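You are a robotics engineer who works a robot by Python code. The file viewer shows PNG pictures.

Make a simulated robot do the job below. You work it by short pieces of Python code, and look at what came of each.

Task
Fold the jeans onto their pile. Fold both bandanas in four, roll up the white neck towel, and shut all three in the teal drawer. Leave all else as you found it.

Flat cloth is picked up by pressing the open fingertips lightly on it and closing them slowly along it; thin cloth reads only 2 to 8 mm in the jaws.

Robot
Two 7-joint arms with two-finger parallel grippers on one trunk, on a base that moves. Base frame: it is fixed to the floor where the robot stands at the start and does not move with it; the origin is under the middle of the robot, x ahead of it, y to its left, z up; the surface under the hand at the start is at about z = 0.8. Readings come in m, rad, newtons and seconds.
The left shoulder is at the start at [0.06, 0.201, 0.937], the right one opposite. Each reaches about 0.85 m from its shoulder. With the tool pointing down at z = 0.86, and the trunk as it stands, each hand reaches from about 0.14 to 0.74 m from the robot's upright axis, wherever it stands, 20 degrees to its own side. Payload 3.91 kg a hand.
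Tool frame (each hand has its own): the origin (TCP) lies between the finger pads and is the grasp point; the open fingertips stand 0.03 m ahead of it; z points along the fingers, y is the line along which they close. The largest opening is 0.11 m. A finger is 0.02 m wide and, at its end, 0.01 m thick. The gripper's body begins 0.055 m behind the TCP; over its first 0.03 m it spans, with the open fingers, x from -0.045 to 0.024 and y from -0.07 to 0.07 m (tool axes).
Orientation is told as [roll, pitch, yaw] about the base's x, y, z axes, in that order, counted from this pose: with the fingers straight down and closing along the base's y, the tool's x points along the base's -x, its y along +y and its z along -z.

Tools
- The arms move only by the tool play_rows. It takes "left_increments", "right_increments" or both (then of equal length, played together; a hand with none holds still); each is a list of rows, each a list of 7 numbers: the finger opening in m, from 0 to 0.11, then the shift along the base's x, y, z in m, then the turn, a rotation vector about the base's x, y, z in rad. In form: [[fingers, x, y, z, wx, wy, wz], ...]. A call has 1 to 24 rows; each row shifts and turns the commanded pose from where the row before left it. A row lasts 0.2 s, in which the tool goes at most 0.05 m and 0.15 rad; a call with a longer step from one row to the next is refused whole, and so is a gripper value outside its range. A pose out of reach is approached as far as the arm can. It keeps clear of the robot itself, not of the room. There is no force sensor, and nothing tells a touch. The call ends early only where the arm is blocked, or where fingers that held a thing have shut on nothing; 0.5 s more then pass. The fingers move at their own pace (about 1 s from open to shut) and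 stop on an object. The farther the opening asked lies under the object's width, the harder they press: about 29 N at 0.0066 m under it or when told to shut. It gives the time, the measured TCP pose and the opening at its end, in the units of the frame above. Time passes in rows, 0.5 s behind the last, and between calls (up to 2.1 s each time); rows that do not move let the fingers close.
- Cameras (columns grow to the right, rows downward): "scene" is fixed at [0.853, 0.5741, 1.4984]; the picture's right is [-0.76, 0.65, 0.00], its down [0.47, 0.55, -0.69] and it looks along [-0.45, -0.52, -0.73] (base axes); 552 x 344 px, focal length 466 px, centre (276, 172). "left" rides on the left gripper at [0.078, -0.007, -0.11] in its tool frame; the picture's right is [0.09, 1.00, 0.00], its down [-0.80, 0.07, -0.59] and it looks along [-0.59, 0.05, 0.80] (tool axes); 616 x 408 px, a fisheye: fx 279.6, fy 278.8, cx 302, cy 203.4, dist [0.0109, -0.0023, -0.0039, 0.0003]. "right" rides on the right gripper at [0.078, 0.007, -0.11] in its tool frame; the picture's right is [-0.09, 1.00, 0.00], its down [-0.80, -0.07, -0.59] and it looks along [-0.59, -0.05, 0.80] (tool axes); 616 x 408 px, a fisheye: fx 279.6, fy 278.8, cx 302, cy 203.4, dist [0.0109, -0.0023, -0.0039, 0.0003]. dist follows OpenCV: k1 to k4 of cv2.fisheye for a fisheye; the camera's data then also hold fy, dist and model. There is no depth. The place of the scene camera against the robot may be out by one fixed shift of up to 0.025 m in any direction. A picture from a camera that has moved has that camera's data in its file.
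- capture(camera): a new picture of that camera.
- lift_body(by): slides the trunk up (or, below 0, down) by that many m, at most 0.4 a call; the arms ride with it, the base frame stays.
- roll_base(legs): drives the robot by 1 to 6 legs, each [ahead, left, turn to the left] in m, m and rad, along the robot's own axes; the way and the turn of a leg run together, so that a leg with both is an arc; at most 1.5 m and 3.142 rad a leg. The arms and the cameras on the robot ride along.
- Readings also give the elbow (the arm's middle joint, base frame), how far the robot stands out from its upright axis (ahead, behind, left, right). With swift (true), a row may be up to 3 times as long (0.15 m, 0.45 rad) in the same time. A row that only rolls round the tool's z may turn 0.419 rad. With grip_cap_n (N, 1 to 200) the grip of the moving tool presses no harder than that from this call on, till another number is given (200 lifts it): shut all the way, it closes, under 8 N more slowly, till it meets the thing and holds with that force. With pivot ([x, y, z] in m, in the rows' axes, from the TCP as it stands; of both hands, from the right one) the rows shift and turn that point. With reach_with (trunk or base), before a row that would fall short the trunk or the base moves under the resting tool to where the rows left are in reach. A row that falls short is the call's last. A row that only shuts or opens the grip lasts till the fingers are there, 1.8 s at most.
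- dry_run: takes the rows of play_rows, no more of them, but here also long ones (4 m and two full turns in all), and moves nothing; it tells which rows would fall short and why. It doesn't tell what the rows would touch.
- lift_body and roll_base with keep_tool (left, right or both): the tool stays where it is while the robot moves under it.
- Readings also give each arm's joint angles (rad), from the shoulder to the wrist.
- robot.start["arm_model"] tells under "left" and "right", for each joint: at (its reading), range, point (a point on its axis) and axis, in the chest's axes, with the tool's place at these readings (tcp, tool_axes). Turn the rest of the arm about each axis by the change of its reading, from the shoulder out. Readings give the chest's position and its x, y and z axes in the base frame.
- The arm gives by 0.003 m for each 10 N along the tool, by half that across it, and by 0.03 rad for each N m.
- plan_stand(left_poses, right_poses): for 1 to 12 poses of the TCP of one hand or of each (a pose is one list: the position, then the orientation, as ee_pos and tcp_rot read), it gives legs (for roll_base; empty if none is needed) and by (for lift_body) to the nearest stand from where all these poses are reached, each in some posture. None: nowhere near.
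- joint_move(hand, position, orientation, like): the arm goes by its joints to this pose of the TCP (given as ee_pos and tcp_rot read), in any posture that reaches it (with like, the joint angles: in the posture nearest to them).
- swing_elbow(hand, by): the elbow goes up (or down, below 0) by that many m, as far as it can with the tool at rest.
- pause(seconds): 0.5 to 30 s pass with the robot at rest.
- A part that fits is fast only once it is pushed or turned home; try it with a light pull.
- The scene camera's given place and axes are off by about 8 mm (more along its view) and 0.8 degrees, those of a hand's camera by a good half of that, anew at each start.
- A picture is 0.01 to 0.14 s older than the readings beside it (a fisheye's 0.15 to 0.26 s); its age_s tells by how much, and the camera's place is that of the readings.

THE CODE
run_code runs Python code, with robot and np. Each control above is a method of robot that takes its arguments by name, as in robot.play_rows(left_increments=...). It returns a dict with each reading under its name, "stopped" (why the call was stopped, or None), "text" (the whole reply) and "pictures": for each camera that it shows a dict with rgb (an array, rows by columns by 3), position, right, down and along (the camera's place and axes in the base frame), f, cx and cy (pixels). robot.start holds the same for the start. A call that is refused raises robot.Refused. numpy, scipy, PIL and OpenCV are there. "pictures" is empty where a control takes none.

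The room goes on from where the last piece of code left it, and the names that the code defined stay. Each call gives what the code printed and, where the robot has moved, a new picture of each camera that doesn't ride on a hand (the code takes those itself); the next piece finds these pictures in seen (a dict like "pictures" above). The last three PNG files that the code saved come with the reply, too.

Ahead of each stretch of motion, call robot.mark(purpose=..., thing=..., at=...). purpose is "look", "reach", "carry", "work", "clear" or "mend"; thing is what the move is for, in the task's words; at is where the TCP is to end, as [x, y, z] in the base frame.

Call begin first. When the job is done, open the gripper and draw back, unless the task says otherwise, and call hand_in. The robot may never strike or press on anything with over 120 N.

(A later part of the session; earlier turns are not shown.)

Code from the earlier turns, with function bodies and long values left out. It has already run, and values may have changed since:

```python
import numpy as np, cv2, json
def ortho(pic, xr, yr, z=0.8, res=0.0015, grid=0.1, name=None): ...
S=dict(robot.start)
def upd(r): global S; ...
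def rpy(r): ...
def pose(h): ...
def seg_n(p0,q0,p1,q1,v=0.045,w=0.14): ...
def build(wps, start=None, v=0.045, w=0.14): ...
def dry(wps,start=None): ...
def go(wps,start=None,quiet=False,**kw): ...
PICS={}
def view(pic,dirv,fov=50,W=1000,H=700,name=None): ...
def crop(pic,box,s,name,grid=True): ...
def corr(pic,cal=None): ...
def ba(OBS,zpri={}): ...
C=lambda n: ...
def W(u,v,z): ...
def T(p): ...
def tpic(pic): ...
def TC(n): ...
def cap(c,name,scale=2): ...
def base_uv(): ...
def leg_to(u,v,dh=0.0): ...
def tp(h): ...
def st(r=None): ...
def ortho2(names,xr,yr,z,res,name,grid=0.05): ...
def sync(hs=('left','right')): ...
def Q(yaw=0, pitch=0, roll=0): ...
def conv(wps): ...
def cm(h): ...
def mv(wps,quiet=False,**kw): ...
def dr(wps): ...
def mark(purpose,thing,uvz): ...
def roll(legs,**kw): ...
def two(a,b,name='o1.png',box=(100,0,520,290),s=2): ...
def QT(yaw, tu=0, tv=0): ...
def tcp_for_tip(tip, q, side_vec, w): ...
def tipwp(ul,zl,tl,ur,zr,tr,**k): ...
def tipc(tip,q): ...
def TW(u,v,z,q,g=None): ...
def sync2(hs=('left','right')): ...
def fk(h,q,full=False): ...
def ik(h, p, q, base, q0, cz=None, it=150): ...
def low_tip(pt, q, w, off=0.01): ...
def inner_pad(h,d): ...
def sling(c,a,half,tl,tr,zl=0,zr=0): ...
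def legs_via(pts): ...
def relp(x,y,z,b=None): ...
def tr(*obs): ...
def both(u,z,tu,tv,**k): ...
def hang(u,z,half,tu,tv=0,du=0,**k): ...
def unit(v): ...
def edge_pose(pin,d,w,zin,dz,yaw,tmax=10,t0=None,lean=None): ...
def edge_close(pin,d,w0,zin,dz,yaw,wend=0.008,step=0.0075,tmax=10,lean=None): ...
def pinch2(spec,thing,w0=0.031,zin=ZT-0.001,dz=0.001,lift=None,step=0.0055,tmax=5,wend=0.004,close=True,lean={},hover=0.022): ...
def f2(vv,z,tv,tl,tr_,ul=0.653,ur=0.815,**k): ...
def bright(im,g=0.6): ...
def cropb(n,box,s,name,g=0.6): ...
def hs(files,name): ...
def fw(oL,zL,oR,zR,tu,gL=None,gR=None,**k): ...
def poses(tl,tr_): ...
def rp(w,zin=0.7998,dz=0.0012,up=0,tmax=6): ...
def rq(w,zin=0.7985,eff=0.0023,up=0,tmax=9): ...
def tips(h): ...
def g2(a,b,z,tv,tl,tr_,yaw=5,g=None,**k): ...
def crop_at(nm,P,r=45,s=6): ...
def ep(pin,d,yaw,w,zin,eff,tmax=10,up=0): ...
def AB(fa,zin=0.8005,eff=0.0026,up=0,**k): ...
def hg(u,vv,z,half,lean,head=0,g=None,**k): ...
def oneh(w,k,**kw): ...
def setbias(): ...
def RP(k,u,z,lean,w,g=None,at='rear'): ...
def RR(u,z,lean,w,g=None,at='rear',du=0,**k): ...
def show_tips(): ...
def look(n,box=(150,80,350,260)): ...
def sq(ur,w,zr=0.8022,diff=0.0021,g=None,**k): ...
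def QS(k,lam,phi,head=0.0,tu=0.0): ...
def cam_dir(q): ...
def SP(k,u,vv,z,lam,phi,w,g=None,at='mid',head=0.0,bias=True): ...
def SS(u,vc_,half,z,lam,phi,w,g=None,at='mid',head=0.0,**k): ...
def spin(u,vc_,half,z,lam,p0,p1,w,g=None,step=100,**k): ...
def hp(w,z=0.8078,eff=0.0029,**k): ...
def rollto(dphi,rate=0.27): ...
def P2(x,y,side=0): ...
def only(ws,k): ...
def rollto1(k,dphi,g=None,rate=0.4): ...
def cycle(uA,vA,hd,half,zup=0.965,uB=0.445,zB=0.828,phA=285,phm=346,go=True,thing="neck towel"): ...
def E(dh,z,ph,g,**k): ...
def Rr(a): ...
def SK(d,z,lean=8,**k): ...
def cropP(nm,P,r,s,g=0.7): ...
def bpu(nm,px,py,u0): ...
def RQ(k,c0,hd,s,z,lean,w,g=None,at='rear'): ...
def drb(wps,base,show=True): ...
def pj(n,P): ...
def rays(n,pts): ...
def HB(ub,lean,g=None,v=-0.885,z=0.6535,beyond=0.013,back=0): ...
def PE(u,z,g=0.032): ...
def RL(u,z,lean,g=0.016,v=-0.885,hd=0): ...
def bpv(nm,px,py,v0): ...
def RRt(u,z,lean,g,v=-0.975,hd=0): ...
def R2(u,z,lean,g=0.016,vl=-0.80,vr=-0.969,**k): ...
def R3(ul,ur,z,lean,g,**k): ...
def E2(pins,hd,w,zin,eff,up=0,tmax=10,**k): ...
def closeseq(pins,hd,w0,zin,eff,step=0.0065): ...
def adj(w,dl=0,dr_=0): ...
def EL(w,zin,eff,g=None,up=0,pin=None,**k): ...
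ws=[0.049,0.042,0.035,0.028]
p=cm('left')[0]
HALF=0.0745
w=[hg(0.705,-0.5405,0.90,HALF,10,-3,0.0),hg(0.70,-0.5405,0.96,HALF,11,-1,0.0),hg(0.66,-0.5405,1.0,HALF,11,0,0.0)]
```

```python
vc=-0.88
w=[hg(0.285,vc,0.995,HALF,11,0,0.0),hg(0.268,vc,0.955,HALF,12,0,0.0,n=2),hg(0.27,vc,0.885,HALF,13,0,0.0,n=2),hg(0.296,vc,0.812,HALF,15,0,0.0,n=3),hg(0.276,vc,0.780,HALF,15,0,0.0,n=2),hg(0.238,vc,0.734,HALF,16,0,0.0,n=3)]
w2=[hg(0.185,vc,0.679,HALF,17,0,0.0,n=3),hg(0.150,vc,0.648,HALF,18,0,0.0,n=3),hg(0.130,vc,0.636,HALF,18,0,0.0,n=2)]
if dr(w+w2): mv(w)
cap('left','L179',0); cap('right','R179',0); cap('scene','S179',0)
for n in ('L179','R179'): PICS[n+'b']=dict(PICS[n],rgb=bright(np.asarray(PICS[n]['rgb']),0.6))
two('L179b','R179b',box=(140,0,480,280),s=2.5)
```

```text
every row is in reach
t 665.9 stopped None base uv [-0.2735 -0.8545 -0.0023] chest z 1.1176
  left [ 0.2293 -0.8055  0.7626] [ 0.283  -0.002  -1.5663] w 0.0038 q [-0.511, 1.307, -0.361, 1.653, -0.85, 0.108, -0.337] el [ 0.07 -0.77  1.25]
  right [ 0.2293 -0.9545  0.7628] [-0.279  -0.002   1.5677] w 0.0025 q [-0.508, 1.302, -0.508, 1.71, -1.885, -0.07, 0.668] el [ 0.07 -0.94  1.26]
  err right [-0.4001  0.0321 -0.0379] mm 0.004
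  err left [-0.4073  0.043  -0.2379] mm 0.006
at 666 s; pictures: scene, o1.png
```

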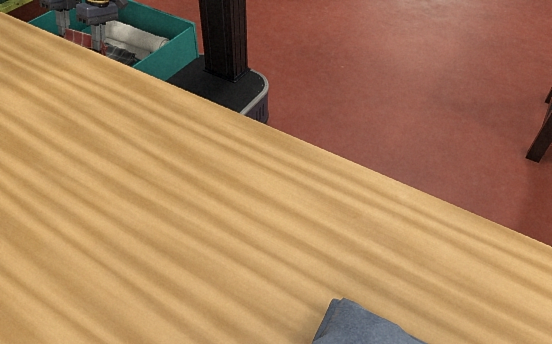

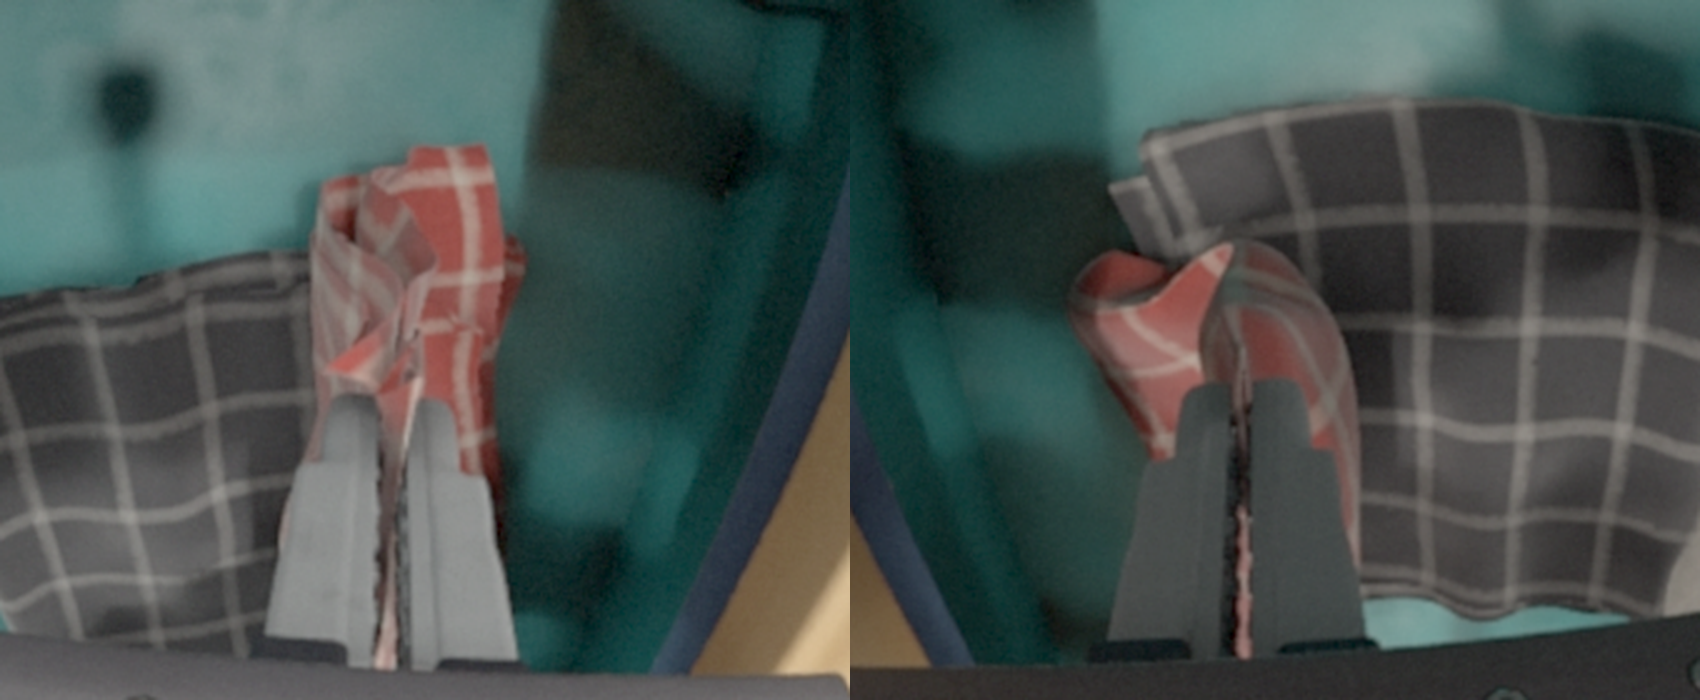

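```python
mv(w2)
cap('left','L180',0); cap('right','R180',0); cap('scene','S180',0)
for n in ('L180','R180'): PICS[n+'b']=dict(PICS[n],rgb=bright(np.asarray(PICS[n]['rgb']),0.6))
two('L180b','R180b',box=(60,0,560,280),s=2)
```

```text
t 668.7 stopped None base uv [-0.2736 -0.8544 -0.0023] chest z 1.118
  left [ 0.1205 -0.8057  0.6639] [ 0.316   0.003  -1.5683] w 0.004 q [-0.92, 1.787, -0.637, 1.808, -0.447, -0.394, -0.185] el [-0.01 -0.92  1.14]
  right [ 0.1206 -0.9543  0.665 ] [-0.314  -0.002   1.5767] w 0.0025 q [0.01, 1.489, 0.035, 1.873, -2.529, 0.656, 0.922] el [ 0.12 -1.07  1.14]
  err right [-0.0881  0.1932  0.4683] mm 0.006
  err left [-0.2247 -0.1744 -0.6317] mm 0.004
at 669 s; pictures: scene, o1.png
```

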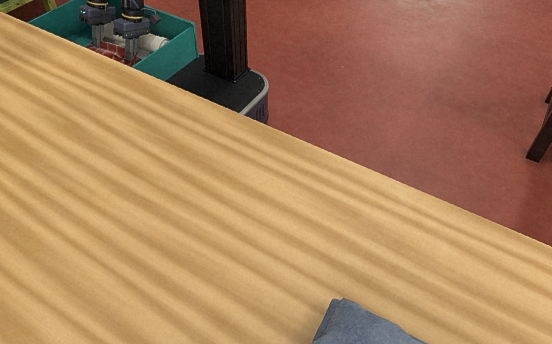

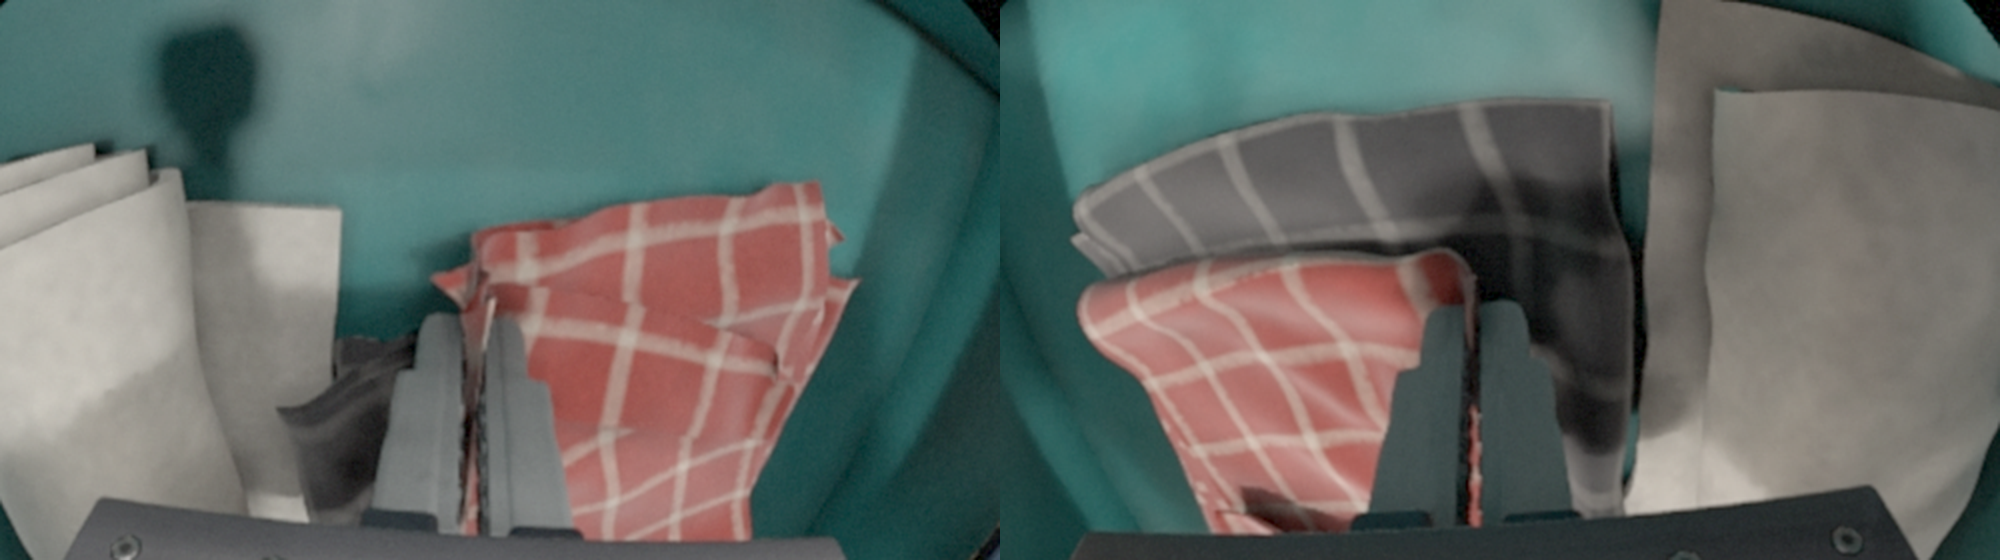

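```python
w=[hg(0.121,vc,0.641,HALF,18,0,0.03,n=2),hg(0.110,vc,0.650,HALF,17,0,0.03,n=2),hg(0.104,vc,0.685,HALF,14,0,0.03,n=2),hg(0.16,vc,0.78,0.078,5,0,0.045)]
if dr(w):
    mark("clear","red bandana",(0.16,-0.80,0.81)); mv(w)
cap('left','L181',0); cap('right','R181',0); cap('scene','S181',0)
for n in ('L181','R181'): PICS[n+'b']=dict(PICS[n],rgb=bright(np.asarray(PICS[n]['rgb']),0.7))
two('L181b','R181b',box=(160,0,480,280),s=3)
ortho2(['L181b','R181b'],[(0.03,0.36)]*2,[(-1.05,-0.72)]*2,0.628,0.00045,'a.png',0.05)
```

```text
every row is in reach
t 672.1 stopped None base uv [-0.2736 -0.8544 -0.0023] chest z 1.116
  left [ 0.1569 -0.8021  0.8088] [ 0.092  -0.002  -1.5703] w 0.0449 q [-0.391, 1.089, -0.122, 1.845, -0.84, 0.342, -0.438] el [ 0.06 -0.71  1.3 ]
  right [ 0.1566 -0.9577  0.8095] [-0.087  -0.003   1.5747] w 0.0456 q [-0.789, 1.267, -0.784, 1.906, -1.963, -0.426, 0.857] el [ 0.01 -0.88  1.29]
  err right [-0.8137  0.2897 -0.3858] mm 0.005
  err left [-0.4543 -0.0613 -1.0858] mm 0.005
at 672 s; pictures: scene, o1.png, a.png
```

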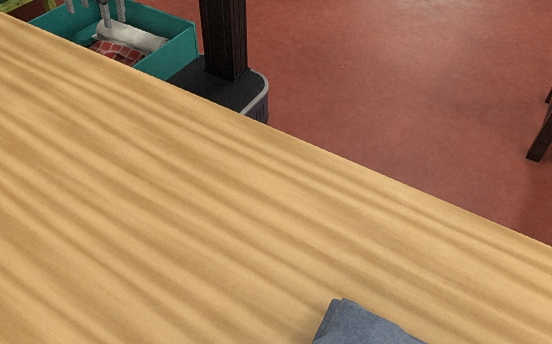

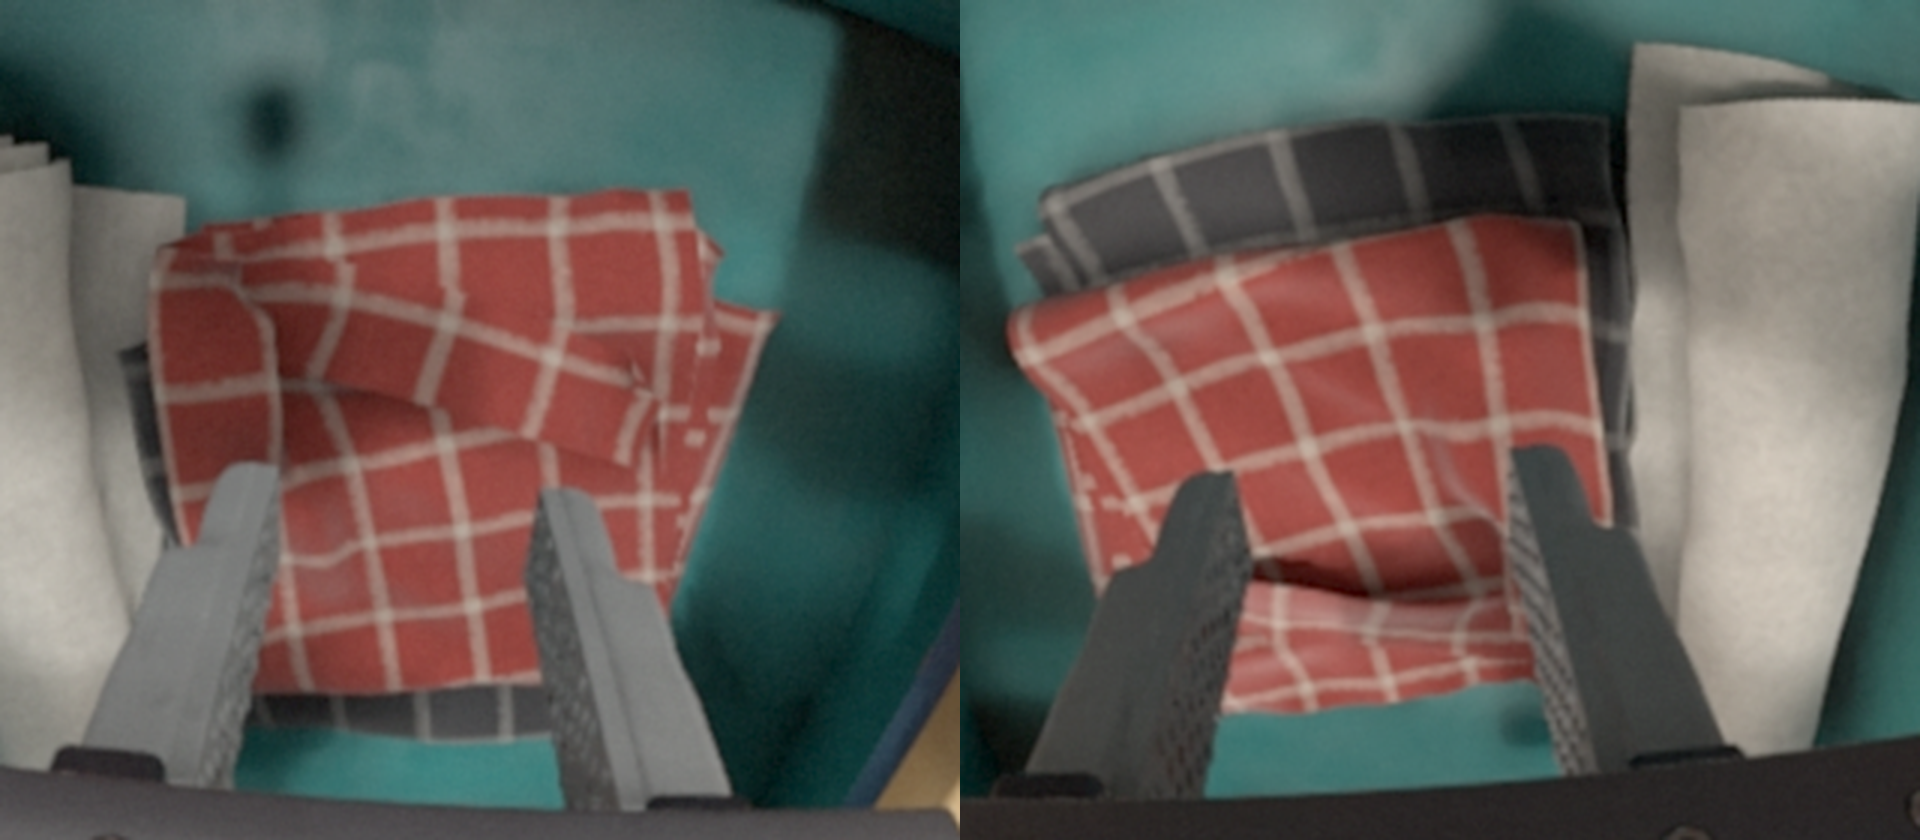

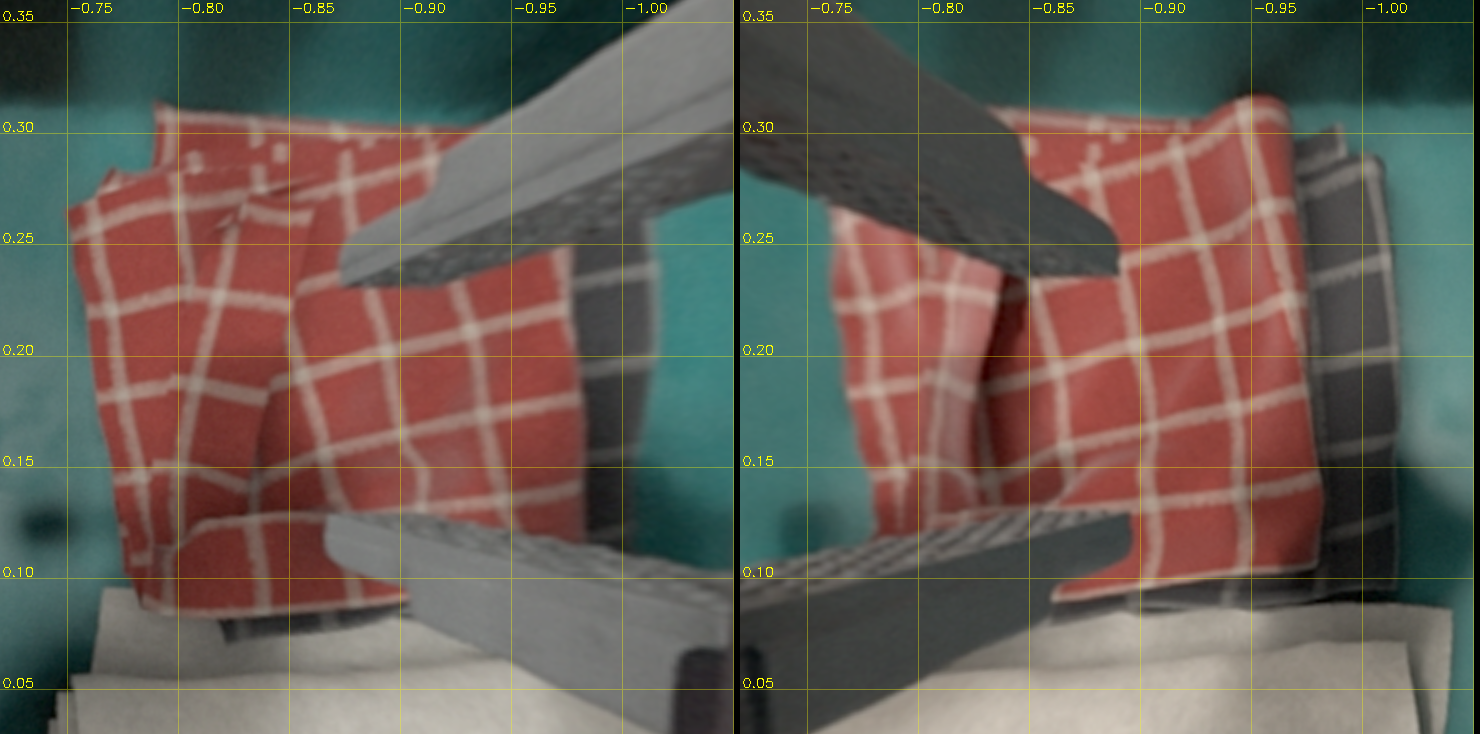

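```python
cropb('L181',(190,50,430,200),6,'a.png',0.7); cropb('R181',(170,130,400,250),6,'b.png',0.7)
for nm,a,b in [('crest1',(335,144),(265,195.5)),('crest2',(300.5,133),(299,201)),('edge stripe1',(344.5,119.5),(265.5,212)),('flat',(310,147),(295,192)),('flat2',(314,176),(287.5,171)),('L2 stripe',(345.5,77),(276,231))]:
    print(nm,tr(('L181',*a),('R181',*b)))
```

```text
crest1 (array([ 0.2205, -0.844 ,  0.6414]), array([0.0027, 0.0027]))
crest2 (array([ 0.1812, -0.8335,  0.6401]), array([0.0019, 0.0019]))
edge stripe1 (array([ 0.2263, -0.8158,  0.6381]), array([0.0016, 0.0016]))
flat (array([ 0.1884, -0.848 ,  0.6425]), array([0.0022, 0.0022]))
flat2 (array([ 0.1943, -0.8803,  0.6489]), array([0.0036, 0.0036]))
L2 stripe (array([ 0.222 , -0.7719,  0.6264]), array([0.0003, 0.0003]))
at 672 s; pictures: a.png, b.png
```

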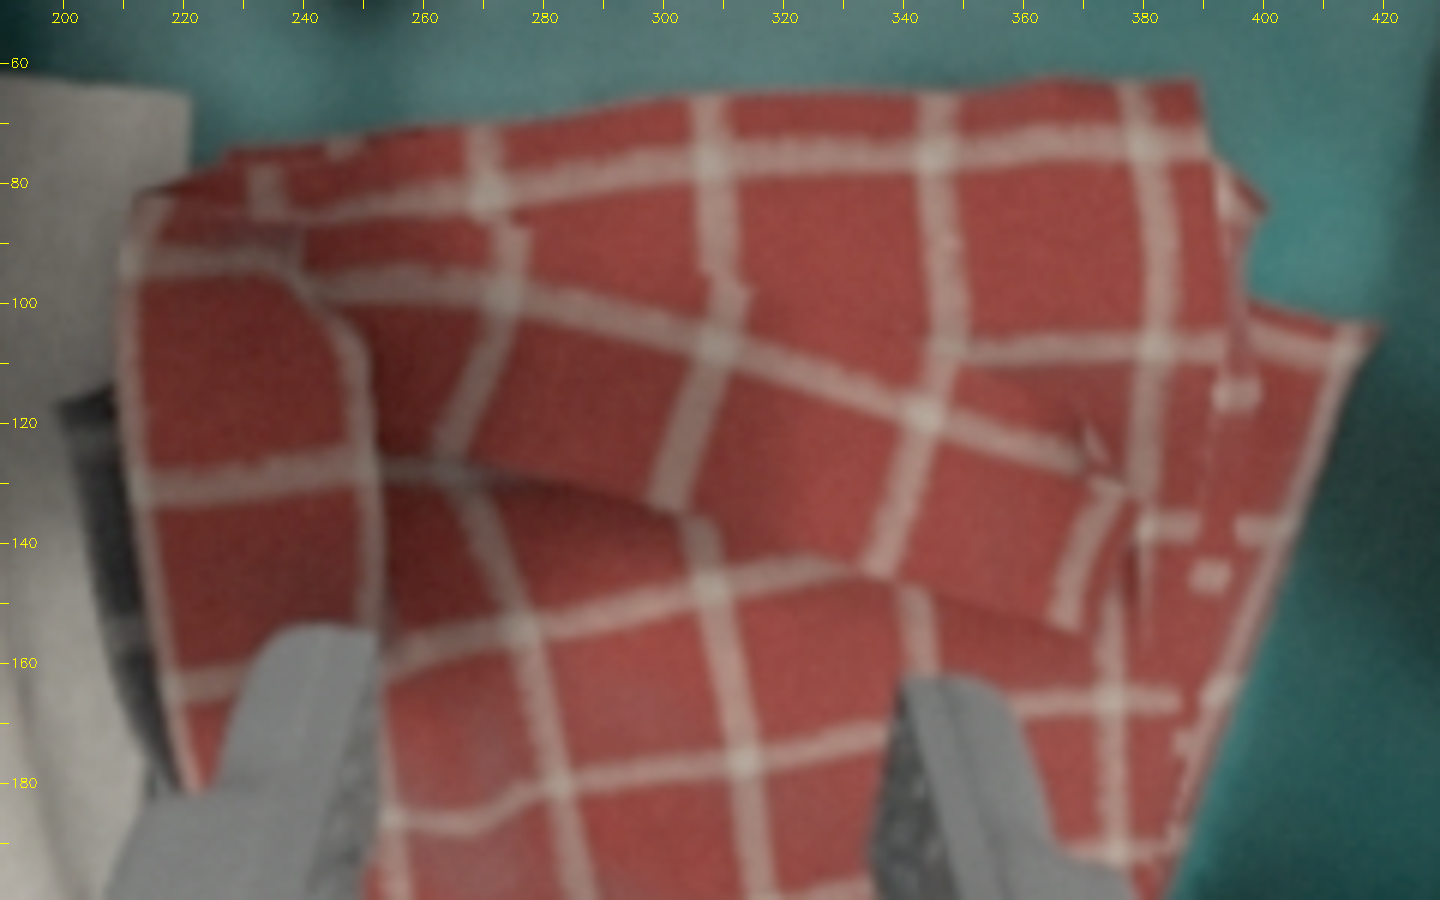

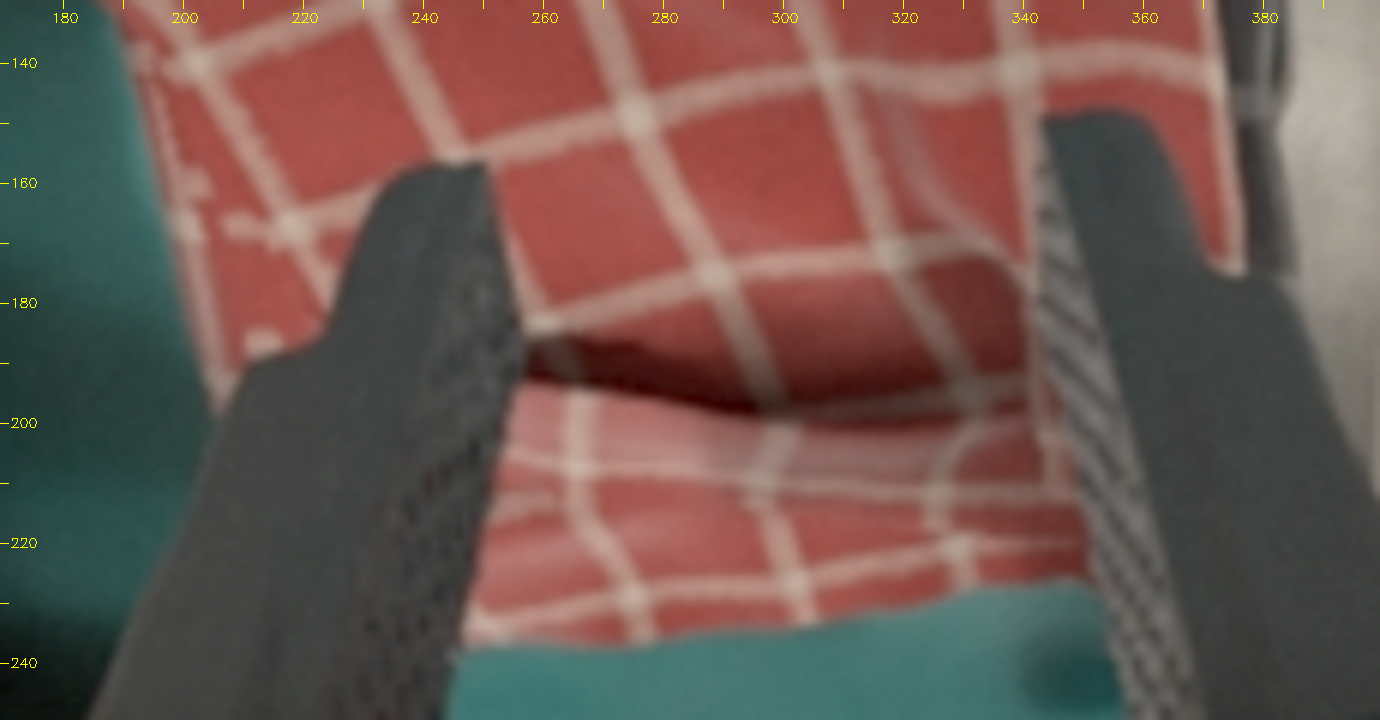

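```python
def LY(u,v,z,g,lean=18,tv=0,**k): return dict(L=TW(u,v,z,QT(0,lean,tv),g),**k)
w=[dict(L=TW(0.19,-0.83,0.75,QT(-45,12,0),0.0),R=(np.array([0.10,-1.08,0.86]),QT(90,18,0),0.03)),LY(0.243,-0.875,0.675,0.0)]
if dr(w+[LY(0.245,-0.875,0.637,0.0),LY(0.26,-0.79,0.637,0.0),LY(0.29,-0.76,0.625,0.0)]):
    mark("mend","red bandana",LY(0.26,-0.79,0.637,0)['L'][0]); mv(w)
cap('left','L182',0); cap('right','R182',0); cropb('L182',(100,0,520,280),3,'a.png',0.6)
ortho2(['L182'],[(0.08,0.36)],[(-1.02,-0.70)],0.632,0.0004,'b.png',0.02)
```

```text
every row is in reach
t 675.6 stopped None base uv [-0.2736 -0.8544 -0.0023] chest z 1.1167
  left [ 0.2339 -0.8743  0.7028] [ 0.003  -0.314   0.0037] w 0.0 q [-0.682, 1.583, -0.464, 1.426, -0.044, 0.103, 0.691] el [ 0.05 -0.85  1.19]
  right [ 0.0992 -1.0801  0.8593] [-0.314  -0.002   1.5717] w 0.0304 q [0.171, 0.693, -0.002, 2.335, -2.346, 0.38, 0.527] el [-0.   -1.18  1.35]
  err right [-0.806  -0.1328 -0.7   ] mm 0.002
  err left [ 0.1626  0.6636 -0.7317] mm 0.005
at 676 s; pictures: scene, a.png, b.png
```

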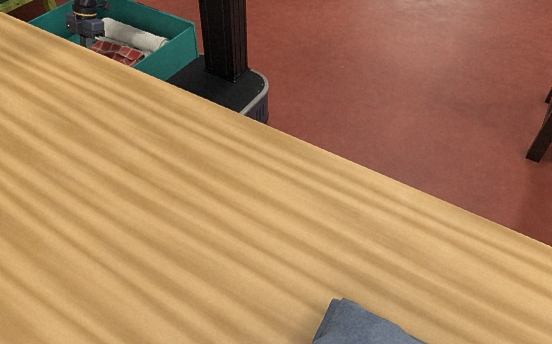

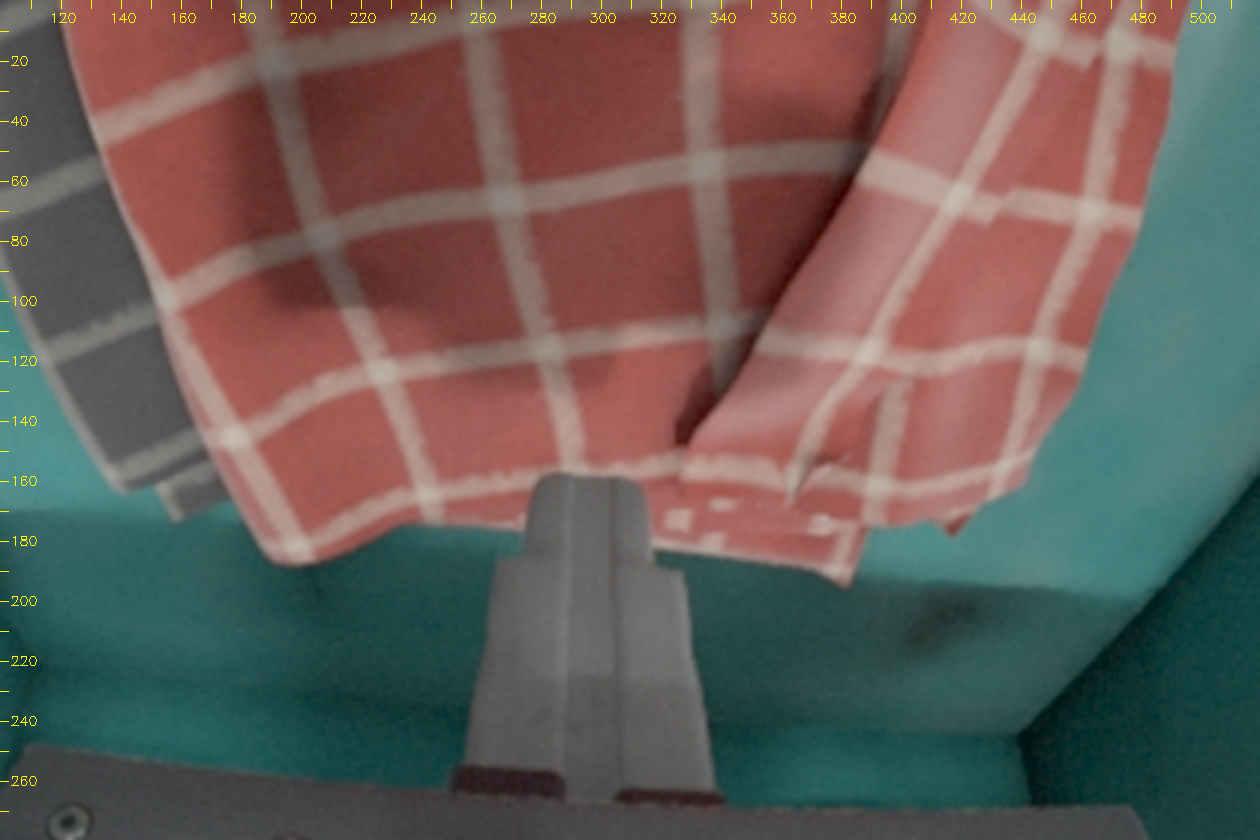

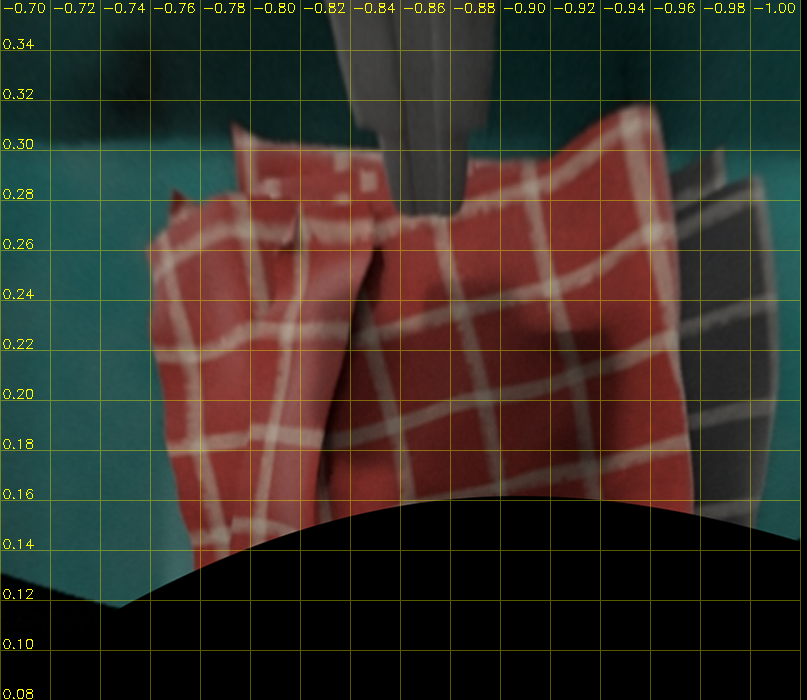

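```python
for nm,a,b in [('C',(336,54),(308,147)),('D',(268,68),(313,176.5)),('edge stripe',(390,118),(344.5,119)),('crest end',(328,150),(369,155)),('crest mid',(352,113),(335,144)),('L2 stripe',(446,117),(345,76)),('L2 corner',(443,160),(389,63)),('L3 corner',(417,178),(401,84)),('L4 corner',(382,195),(420,104)),('L1 corner',(382,151),(370,118)),('L2 s2',(392,163),(382,107))]:
    print(nm,tr(('L182',*a),('L181',*b)))
cropb('L182',(310,90,480,210),7,'a.png',0.6)
```

```text
C (array([ 0.1915, -0.8561,  0.6261]), array([0.0002, 0.0002]))
D (array([ 0.2015, -0.8931,  0.6309]), array([0.001, 0.001]))
edge stripe (array([ 0.2252, -0.8158,  0.636 ]), array([0.0001, 0.0001]))
crest end (array([ 0.2573, -0.8525,  0.6414]), array([0.0026, 0.0026]))
crest mid (array([ 0.218 , -0.8429,  0.6447]), array([0.0013, 0.0013]))
L2 stripe (array([ 0.2215, -0.771 ,  0.6268]), array([0.0006, 0.0006]))
L2 corner (array([ 0.2673, -0.7497,  0.6235]), array([0.0005, 0.0005]))
L3 corner (array([ 0.2832, -0.7697,  0.6318]), array([0.0004, 0.0004]))
L4 corner (array([ 0.3156, -0.7899,  0.6274]), array([0.0004, 0.0004]))
L1 corner (array([ 0.2538, -0.8121,  0.6363]), array([0.0005, 0.0005]))
L2 s2 (array([ 0.2666, -0.7989,  0.6337]), array([0.001, 0.001]))
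at 676 s; pictures: a.png
```

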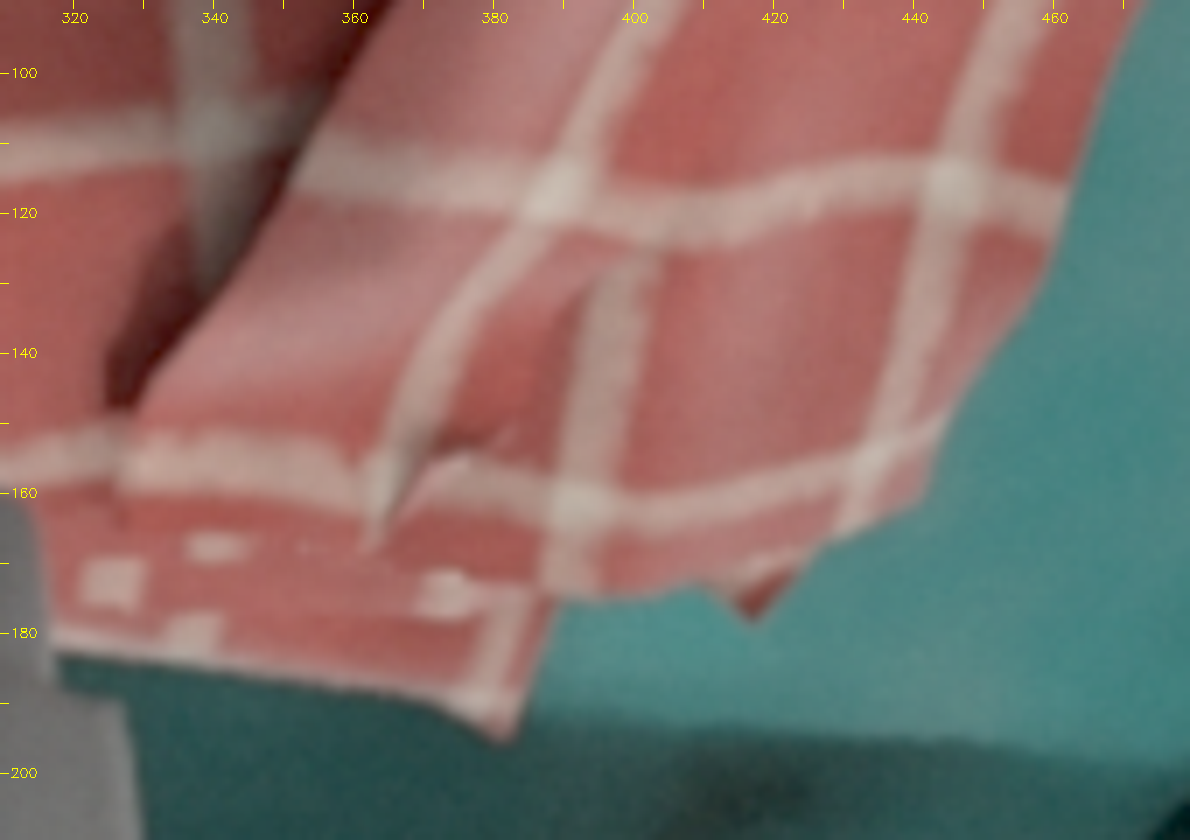

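```python
def YP(pin,w,zin,eff,g=None,up=0,lean=18,tmax=6,**k):
    ww=max(w,0.004); t=min(tmax,np.degrees(np.arcsin(eff/(ww+0.01))))
    p,q=edge_pose(np.array(pin),np.array([0,-1.0]),ww,zin,0,0,t0=t,lean=(lean,0)); return dict(L=(p+[0,0,up],q,w if g is None else g),**k)
pin=(0.238,-0.838)
w=[YP(pin,0.047,0.6285,0.0018,up=0.028,n=4),YP(pin,0.047,0.6285,0.0018,n=3)]
if dr(w):
    mark("mend","red bandana",w[-1]['L'][0]); mv(w)
print(tips('left'))
cap('left','L183',0); cropb('L183',(160,30,480,250),4,'a.png',0.6)
```

```text
every row is in reach
t 677.5 stopped None base uv [-0.2736 -0.8544 -0.0023] chest z 1.1167
  left [ 0.229  -0.8133  0.6595] [-0.028  -0.311   0.0057] w 0.0475 q [-0.496, 1.618, -0.436, 1.463, -0.108, -0.063, 0.599] el [ 0.08 -0.81  1.16]
  right [ 0.0993 -1.0799  0.8593] [-0.314  -0.002   1.5717] w 0.0304 q [0.171, 0.693, -0.002, 2.337, -2.346, 0.38, 0.529] el [-0.   -1.18  1.35]
  err left [0.0162 0.2989 0.2527] mm 0.008
[[array([ 0.2381, -0.8375,  0.6316]), array([ 0.2381, -0.8475,  0.6318])], [array([ 0.2382, -0.7906,  0.6303]), array([ 0.2383, -0.7806,  0.6301])]]
at 678 s; pictures: scene, a.png
```

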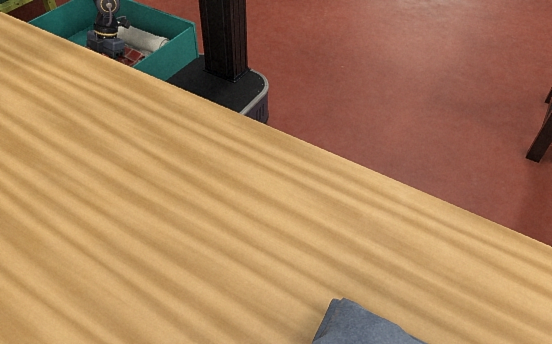

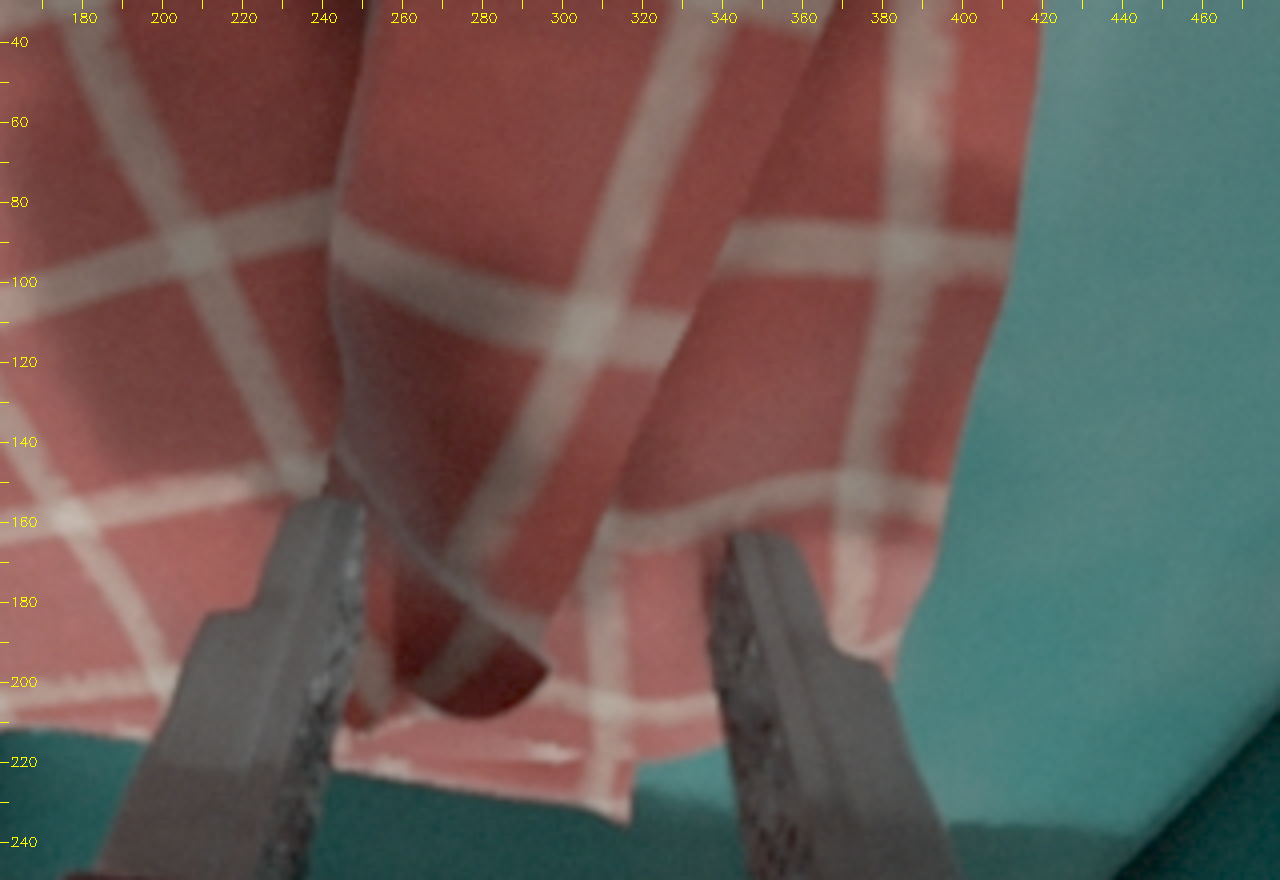

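```python
w=[YP(pin,x,0.629,0.0006) for x in (0.040,0.033,0.026,0.019,0.012,0.005)]+[YP(pin,0.0,0.630,0.0),YP(pin,0.0,0.632,0.0,n=2)]
w2=[YP((0.245,-0.832),0.0,0.648,0.0,n=2),YP((0.268,-0.812),0.0,0.646,0.0,n=3)]
if dr(w[:2]+w[-1:]+w2): mv(w,quiet=True); print(S['left_width']); mv(w2)
cap('left','L184',0); cropb('L184',(100,0,520,280),3,'a.png',0.6)
ortho2(['L184'],[(0.12,0.36)],[(-1.0,-0.70)],0.630,0.0004,'b.png',0.02)
```

```text
every row is in reach
0.0023
t 681.4 stopped None base uv [-0.2736 -0.8544 -0.0023] chest z 1.1167
  left [ 0.2587 -0.81    0.6769] [ 0.005  -0.316   0.0027] w 0.0023 q [-0.489, 1.588, -0.454, 1.391, -0.106, 0.044, 0.578] el [ 0.09 -0.8   1.17]
  right [ 0.0993 -1.0799  0.8593] [-0.314  -0.002   1.5717] w 0.0304 q [0.171, 0.693, -0.002, 2.337, -2.346, 0.38, 0.529] el [-0.   -1.18  1.35]
  err left [ 0.0011 -0.0127 -0.5674] mm 0.007
at 681 s; pictures: scene, a.png, b.png
```

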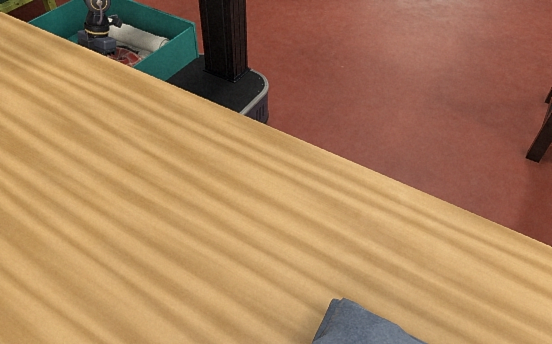

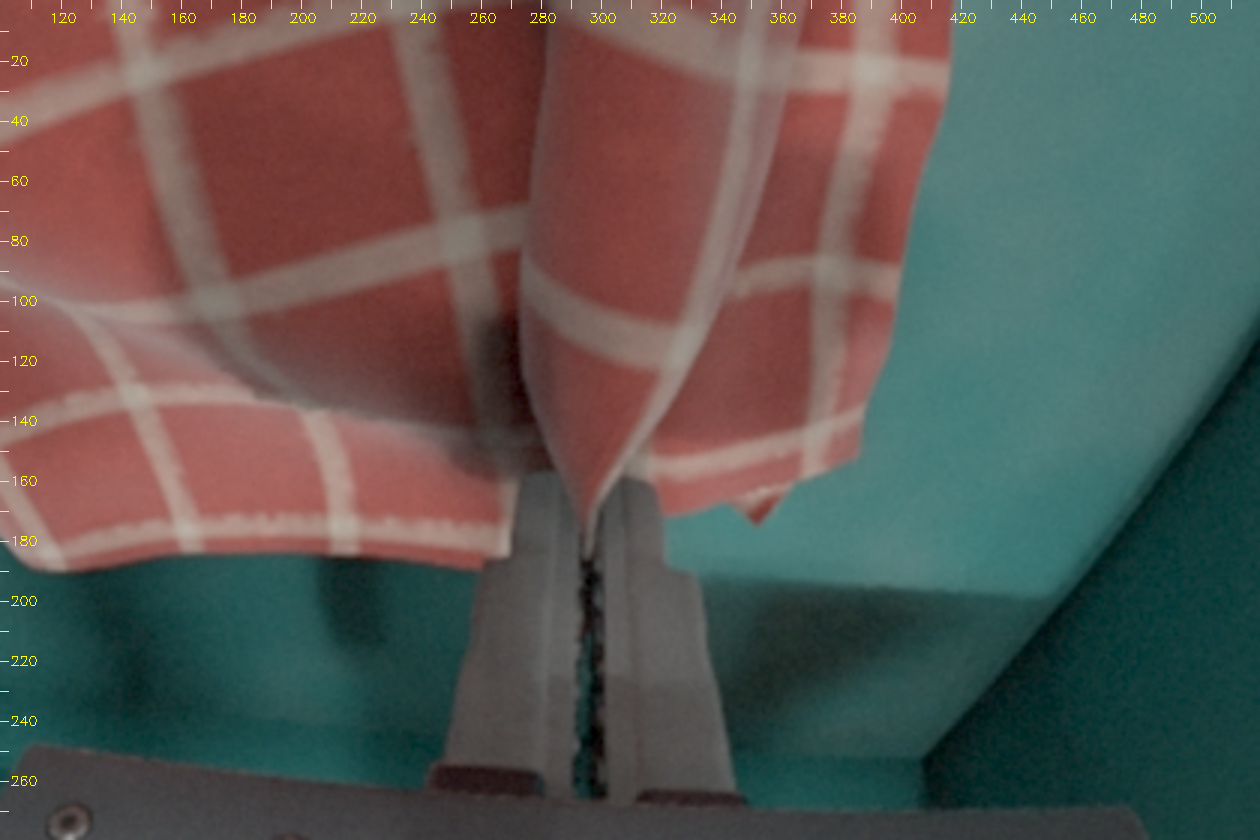

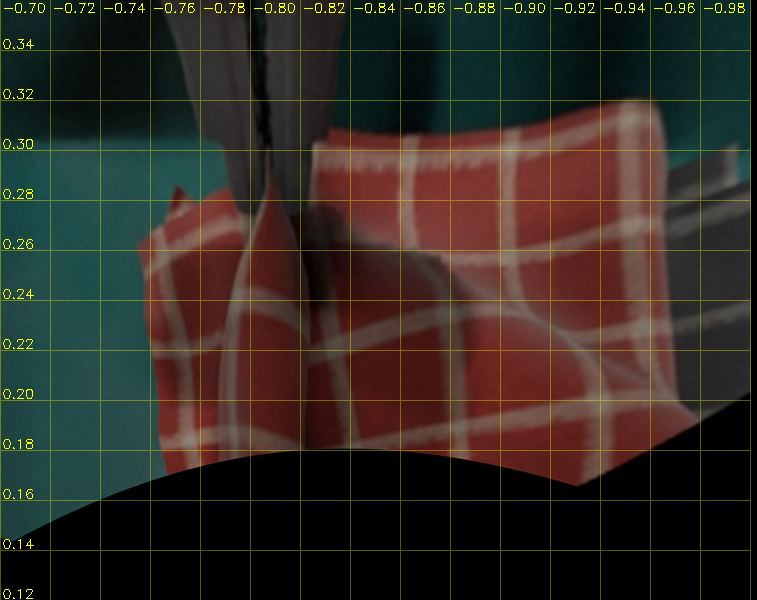

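```python
pin=(0.269,-0.812)
w=[YP(pin,0.025,0.641,0.0,g=0.05),YP(pin,0.05,0.640,0.0),YP((0.269,-0.808),0.05,0.640,0.0,n=2),YP((0.268,-0.79),0.05,0.646,0.0,n=2),YP((0.258,-0.78),0.046,0.67,0.0,n=2)]
if dr(w): mv(w)
cap('left','L185',0); cap('right','R185',0); cropb('L185',(100,0,520,280),3,'a.png',0.6)
ortho2(['L185','R185'],[(0.06,0.36)]*2,[(-1.0,-0.70)]*2,0.630,0.0004,'b.png',0.02)
```

```text
every row is in reach
t 683.6 stopped None base uv [-0.2736 -0.8544 -0.0023] chest z 1.1166
  left [ 0.249  -0.7568  0.7012] [ 0.007  -0.314  -0.0013] w 0.0456 q [-0.403, 1.461, -0.449, 1.548, -0.164, -0.035, 0.503] el [ 0.1  -0.76  1.2 ]
  right [ 0.0993 -1.0798  0.8593] [-0.314  -0.002   1.5717] w 0.0304 q [0.171, 0.693, -0.002, 2.337, -2.346, 0.38, 0.527] el [-0.   -1.18  1.35]
  err left [ 0.2854  0.1889 -0.2674] mm 0.007
at 684 s; pictures: scene, a.png, b.png
```

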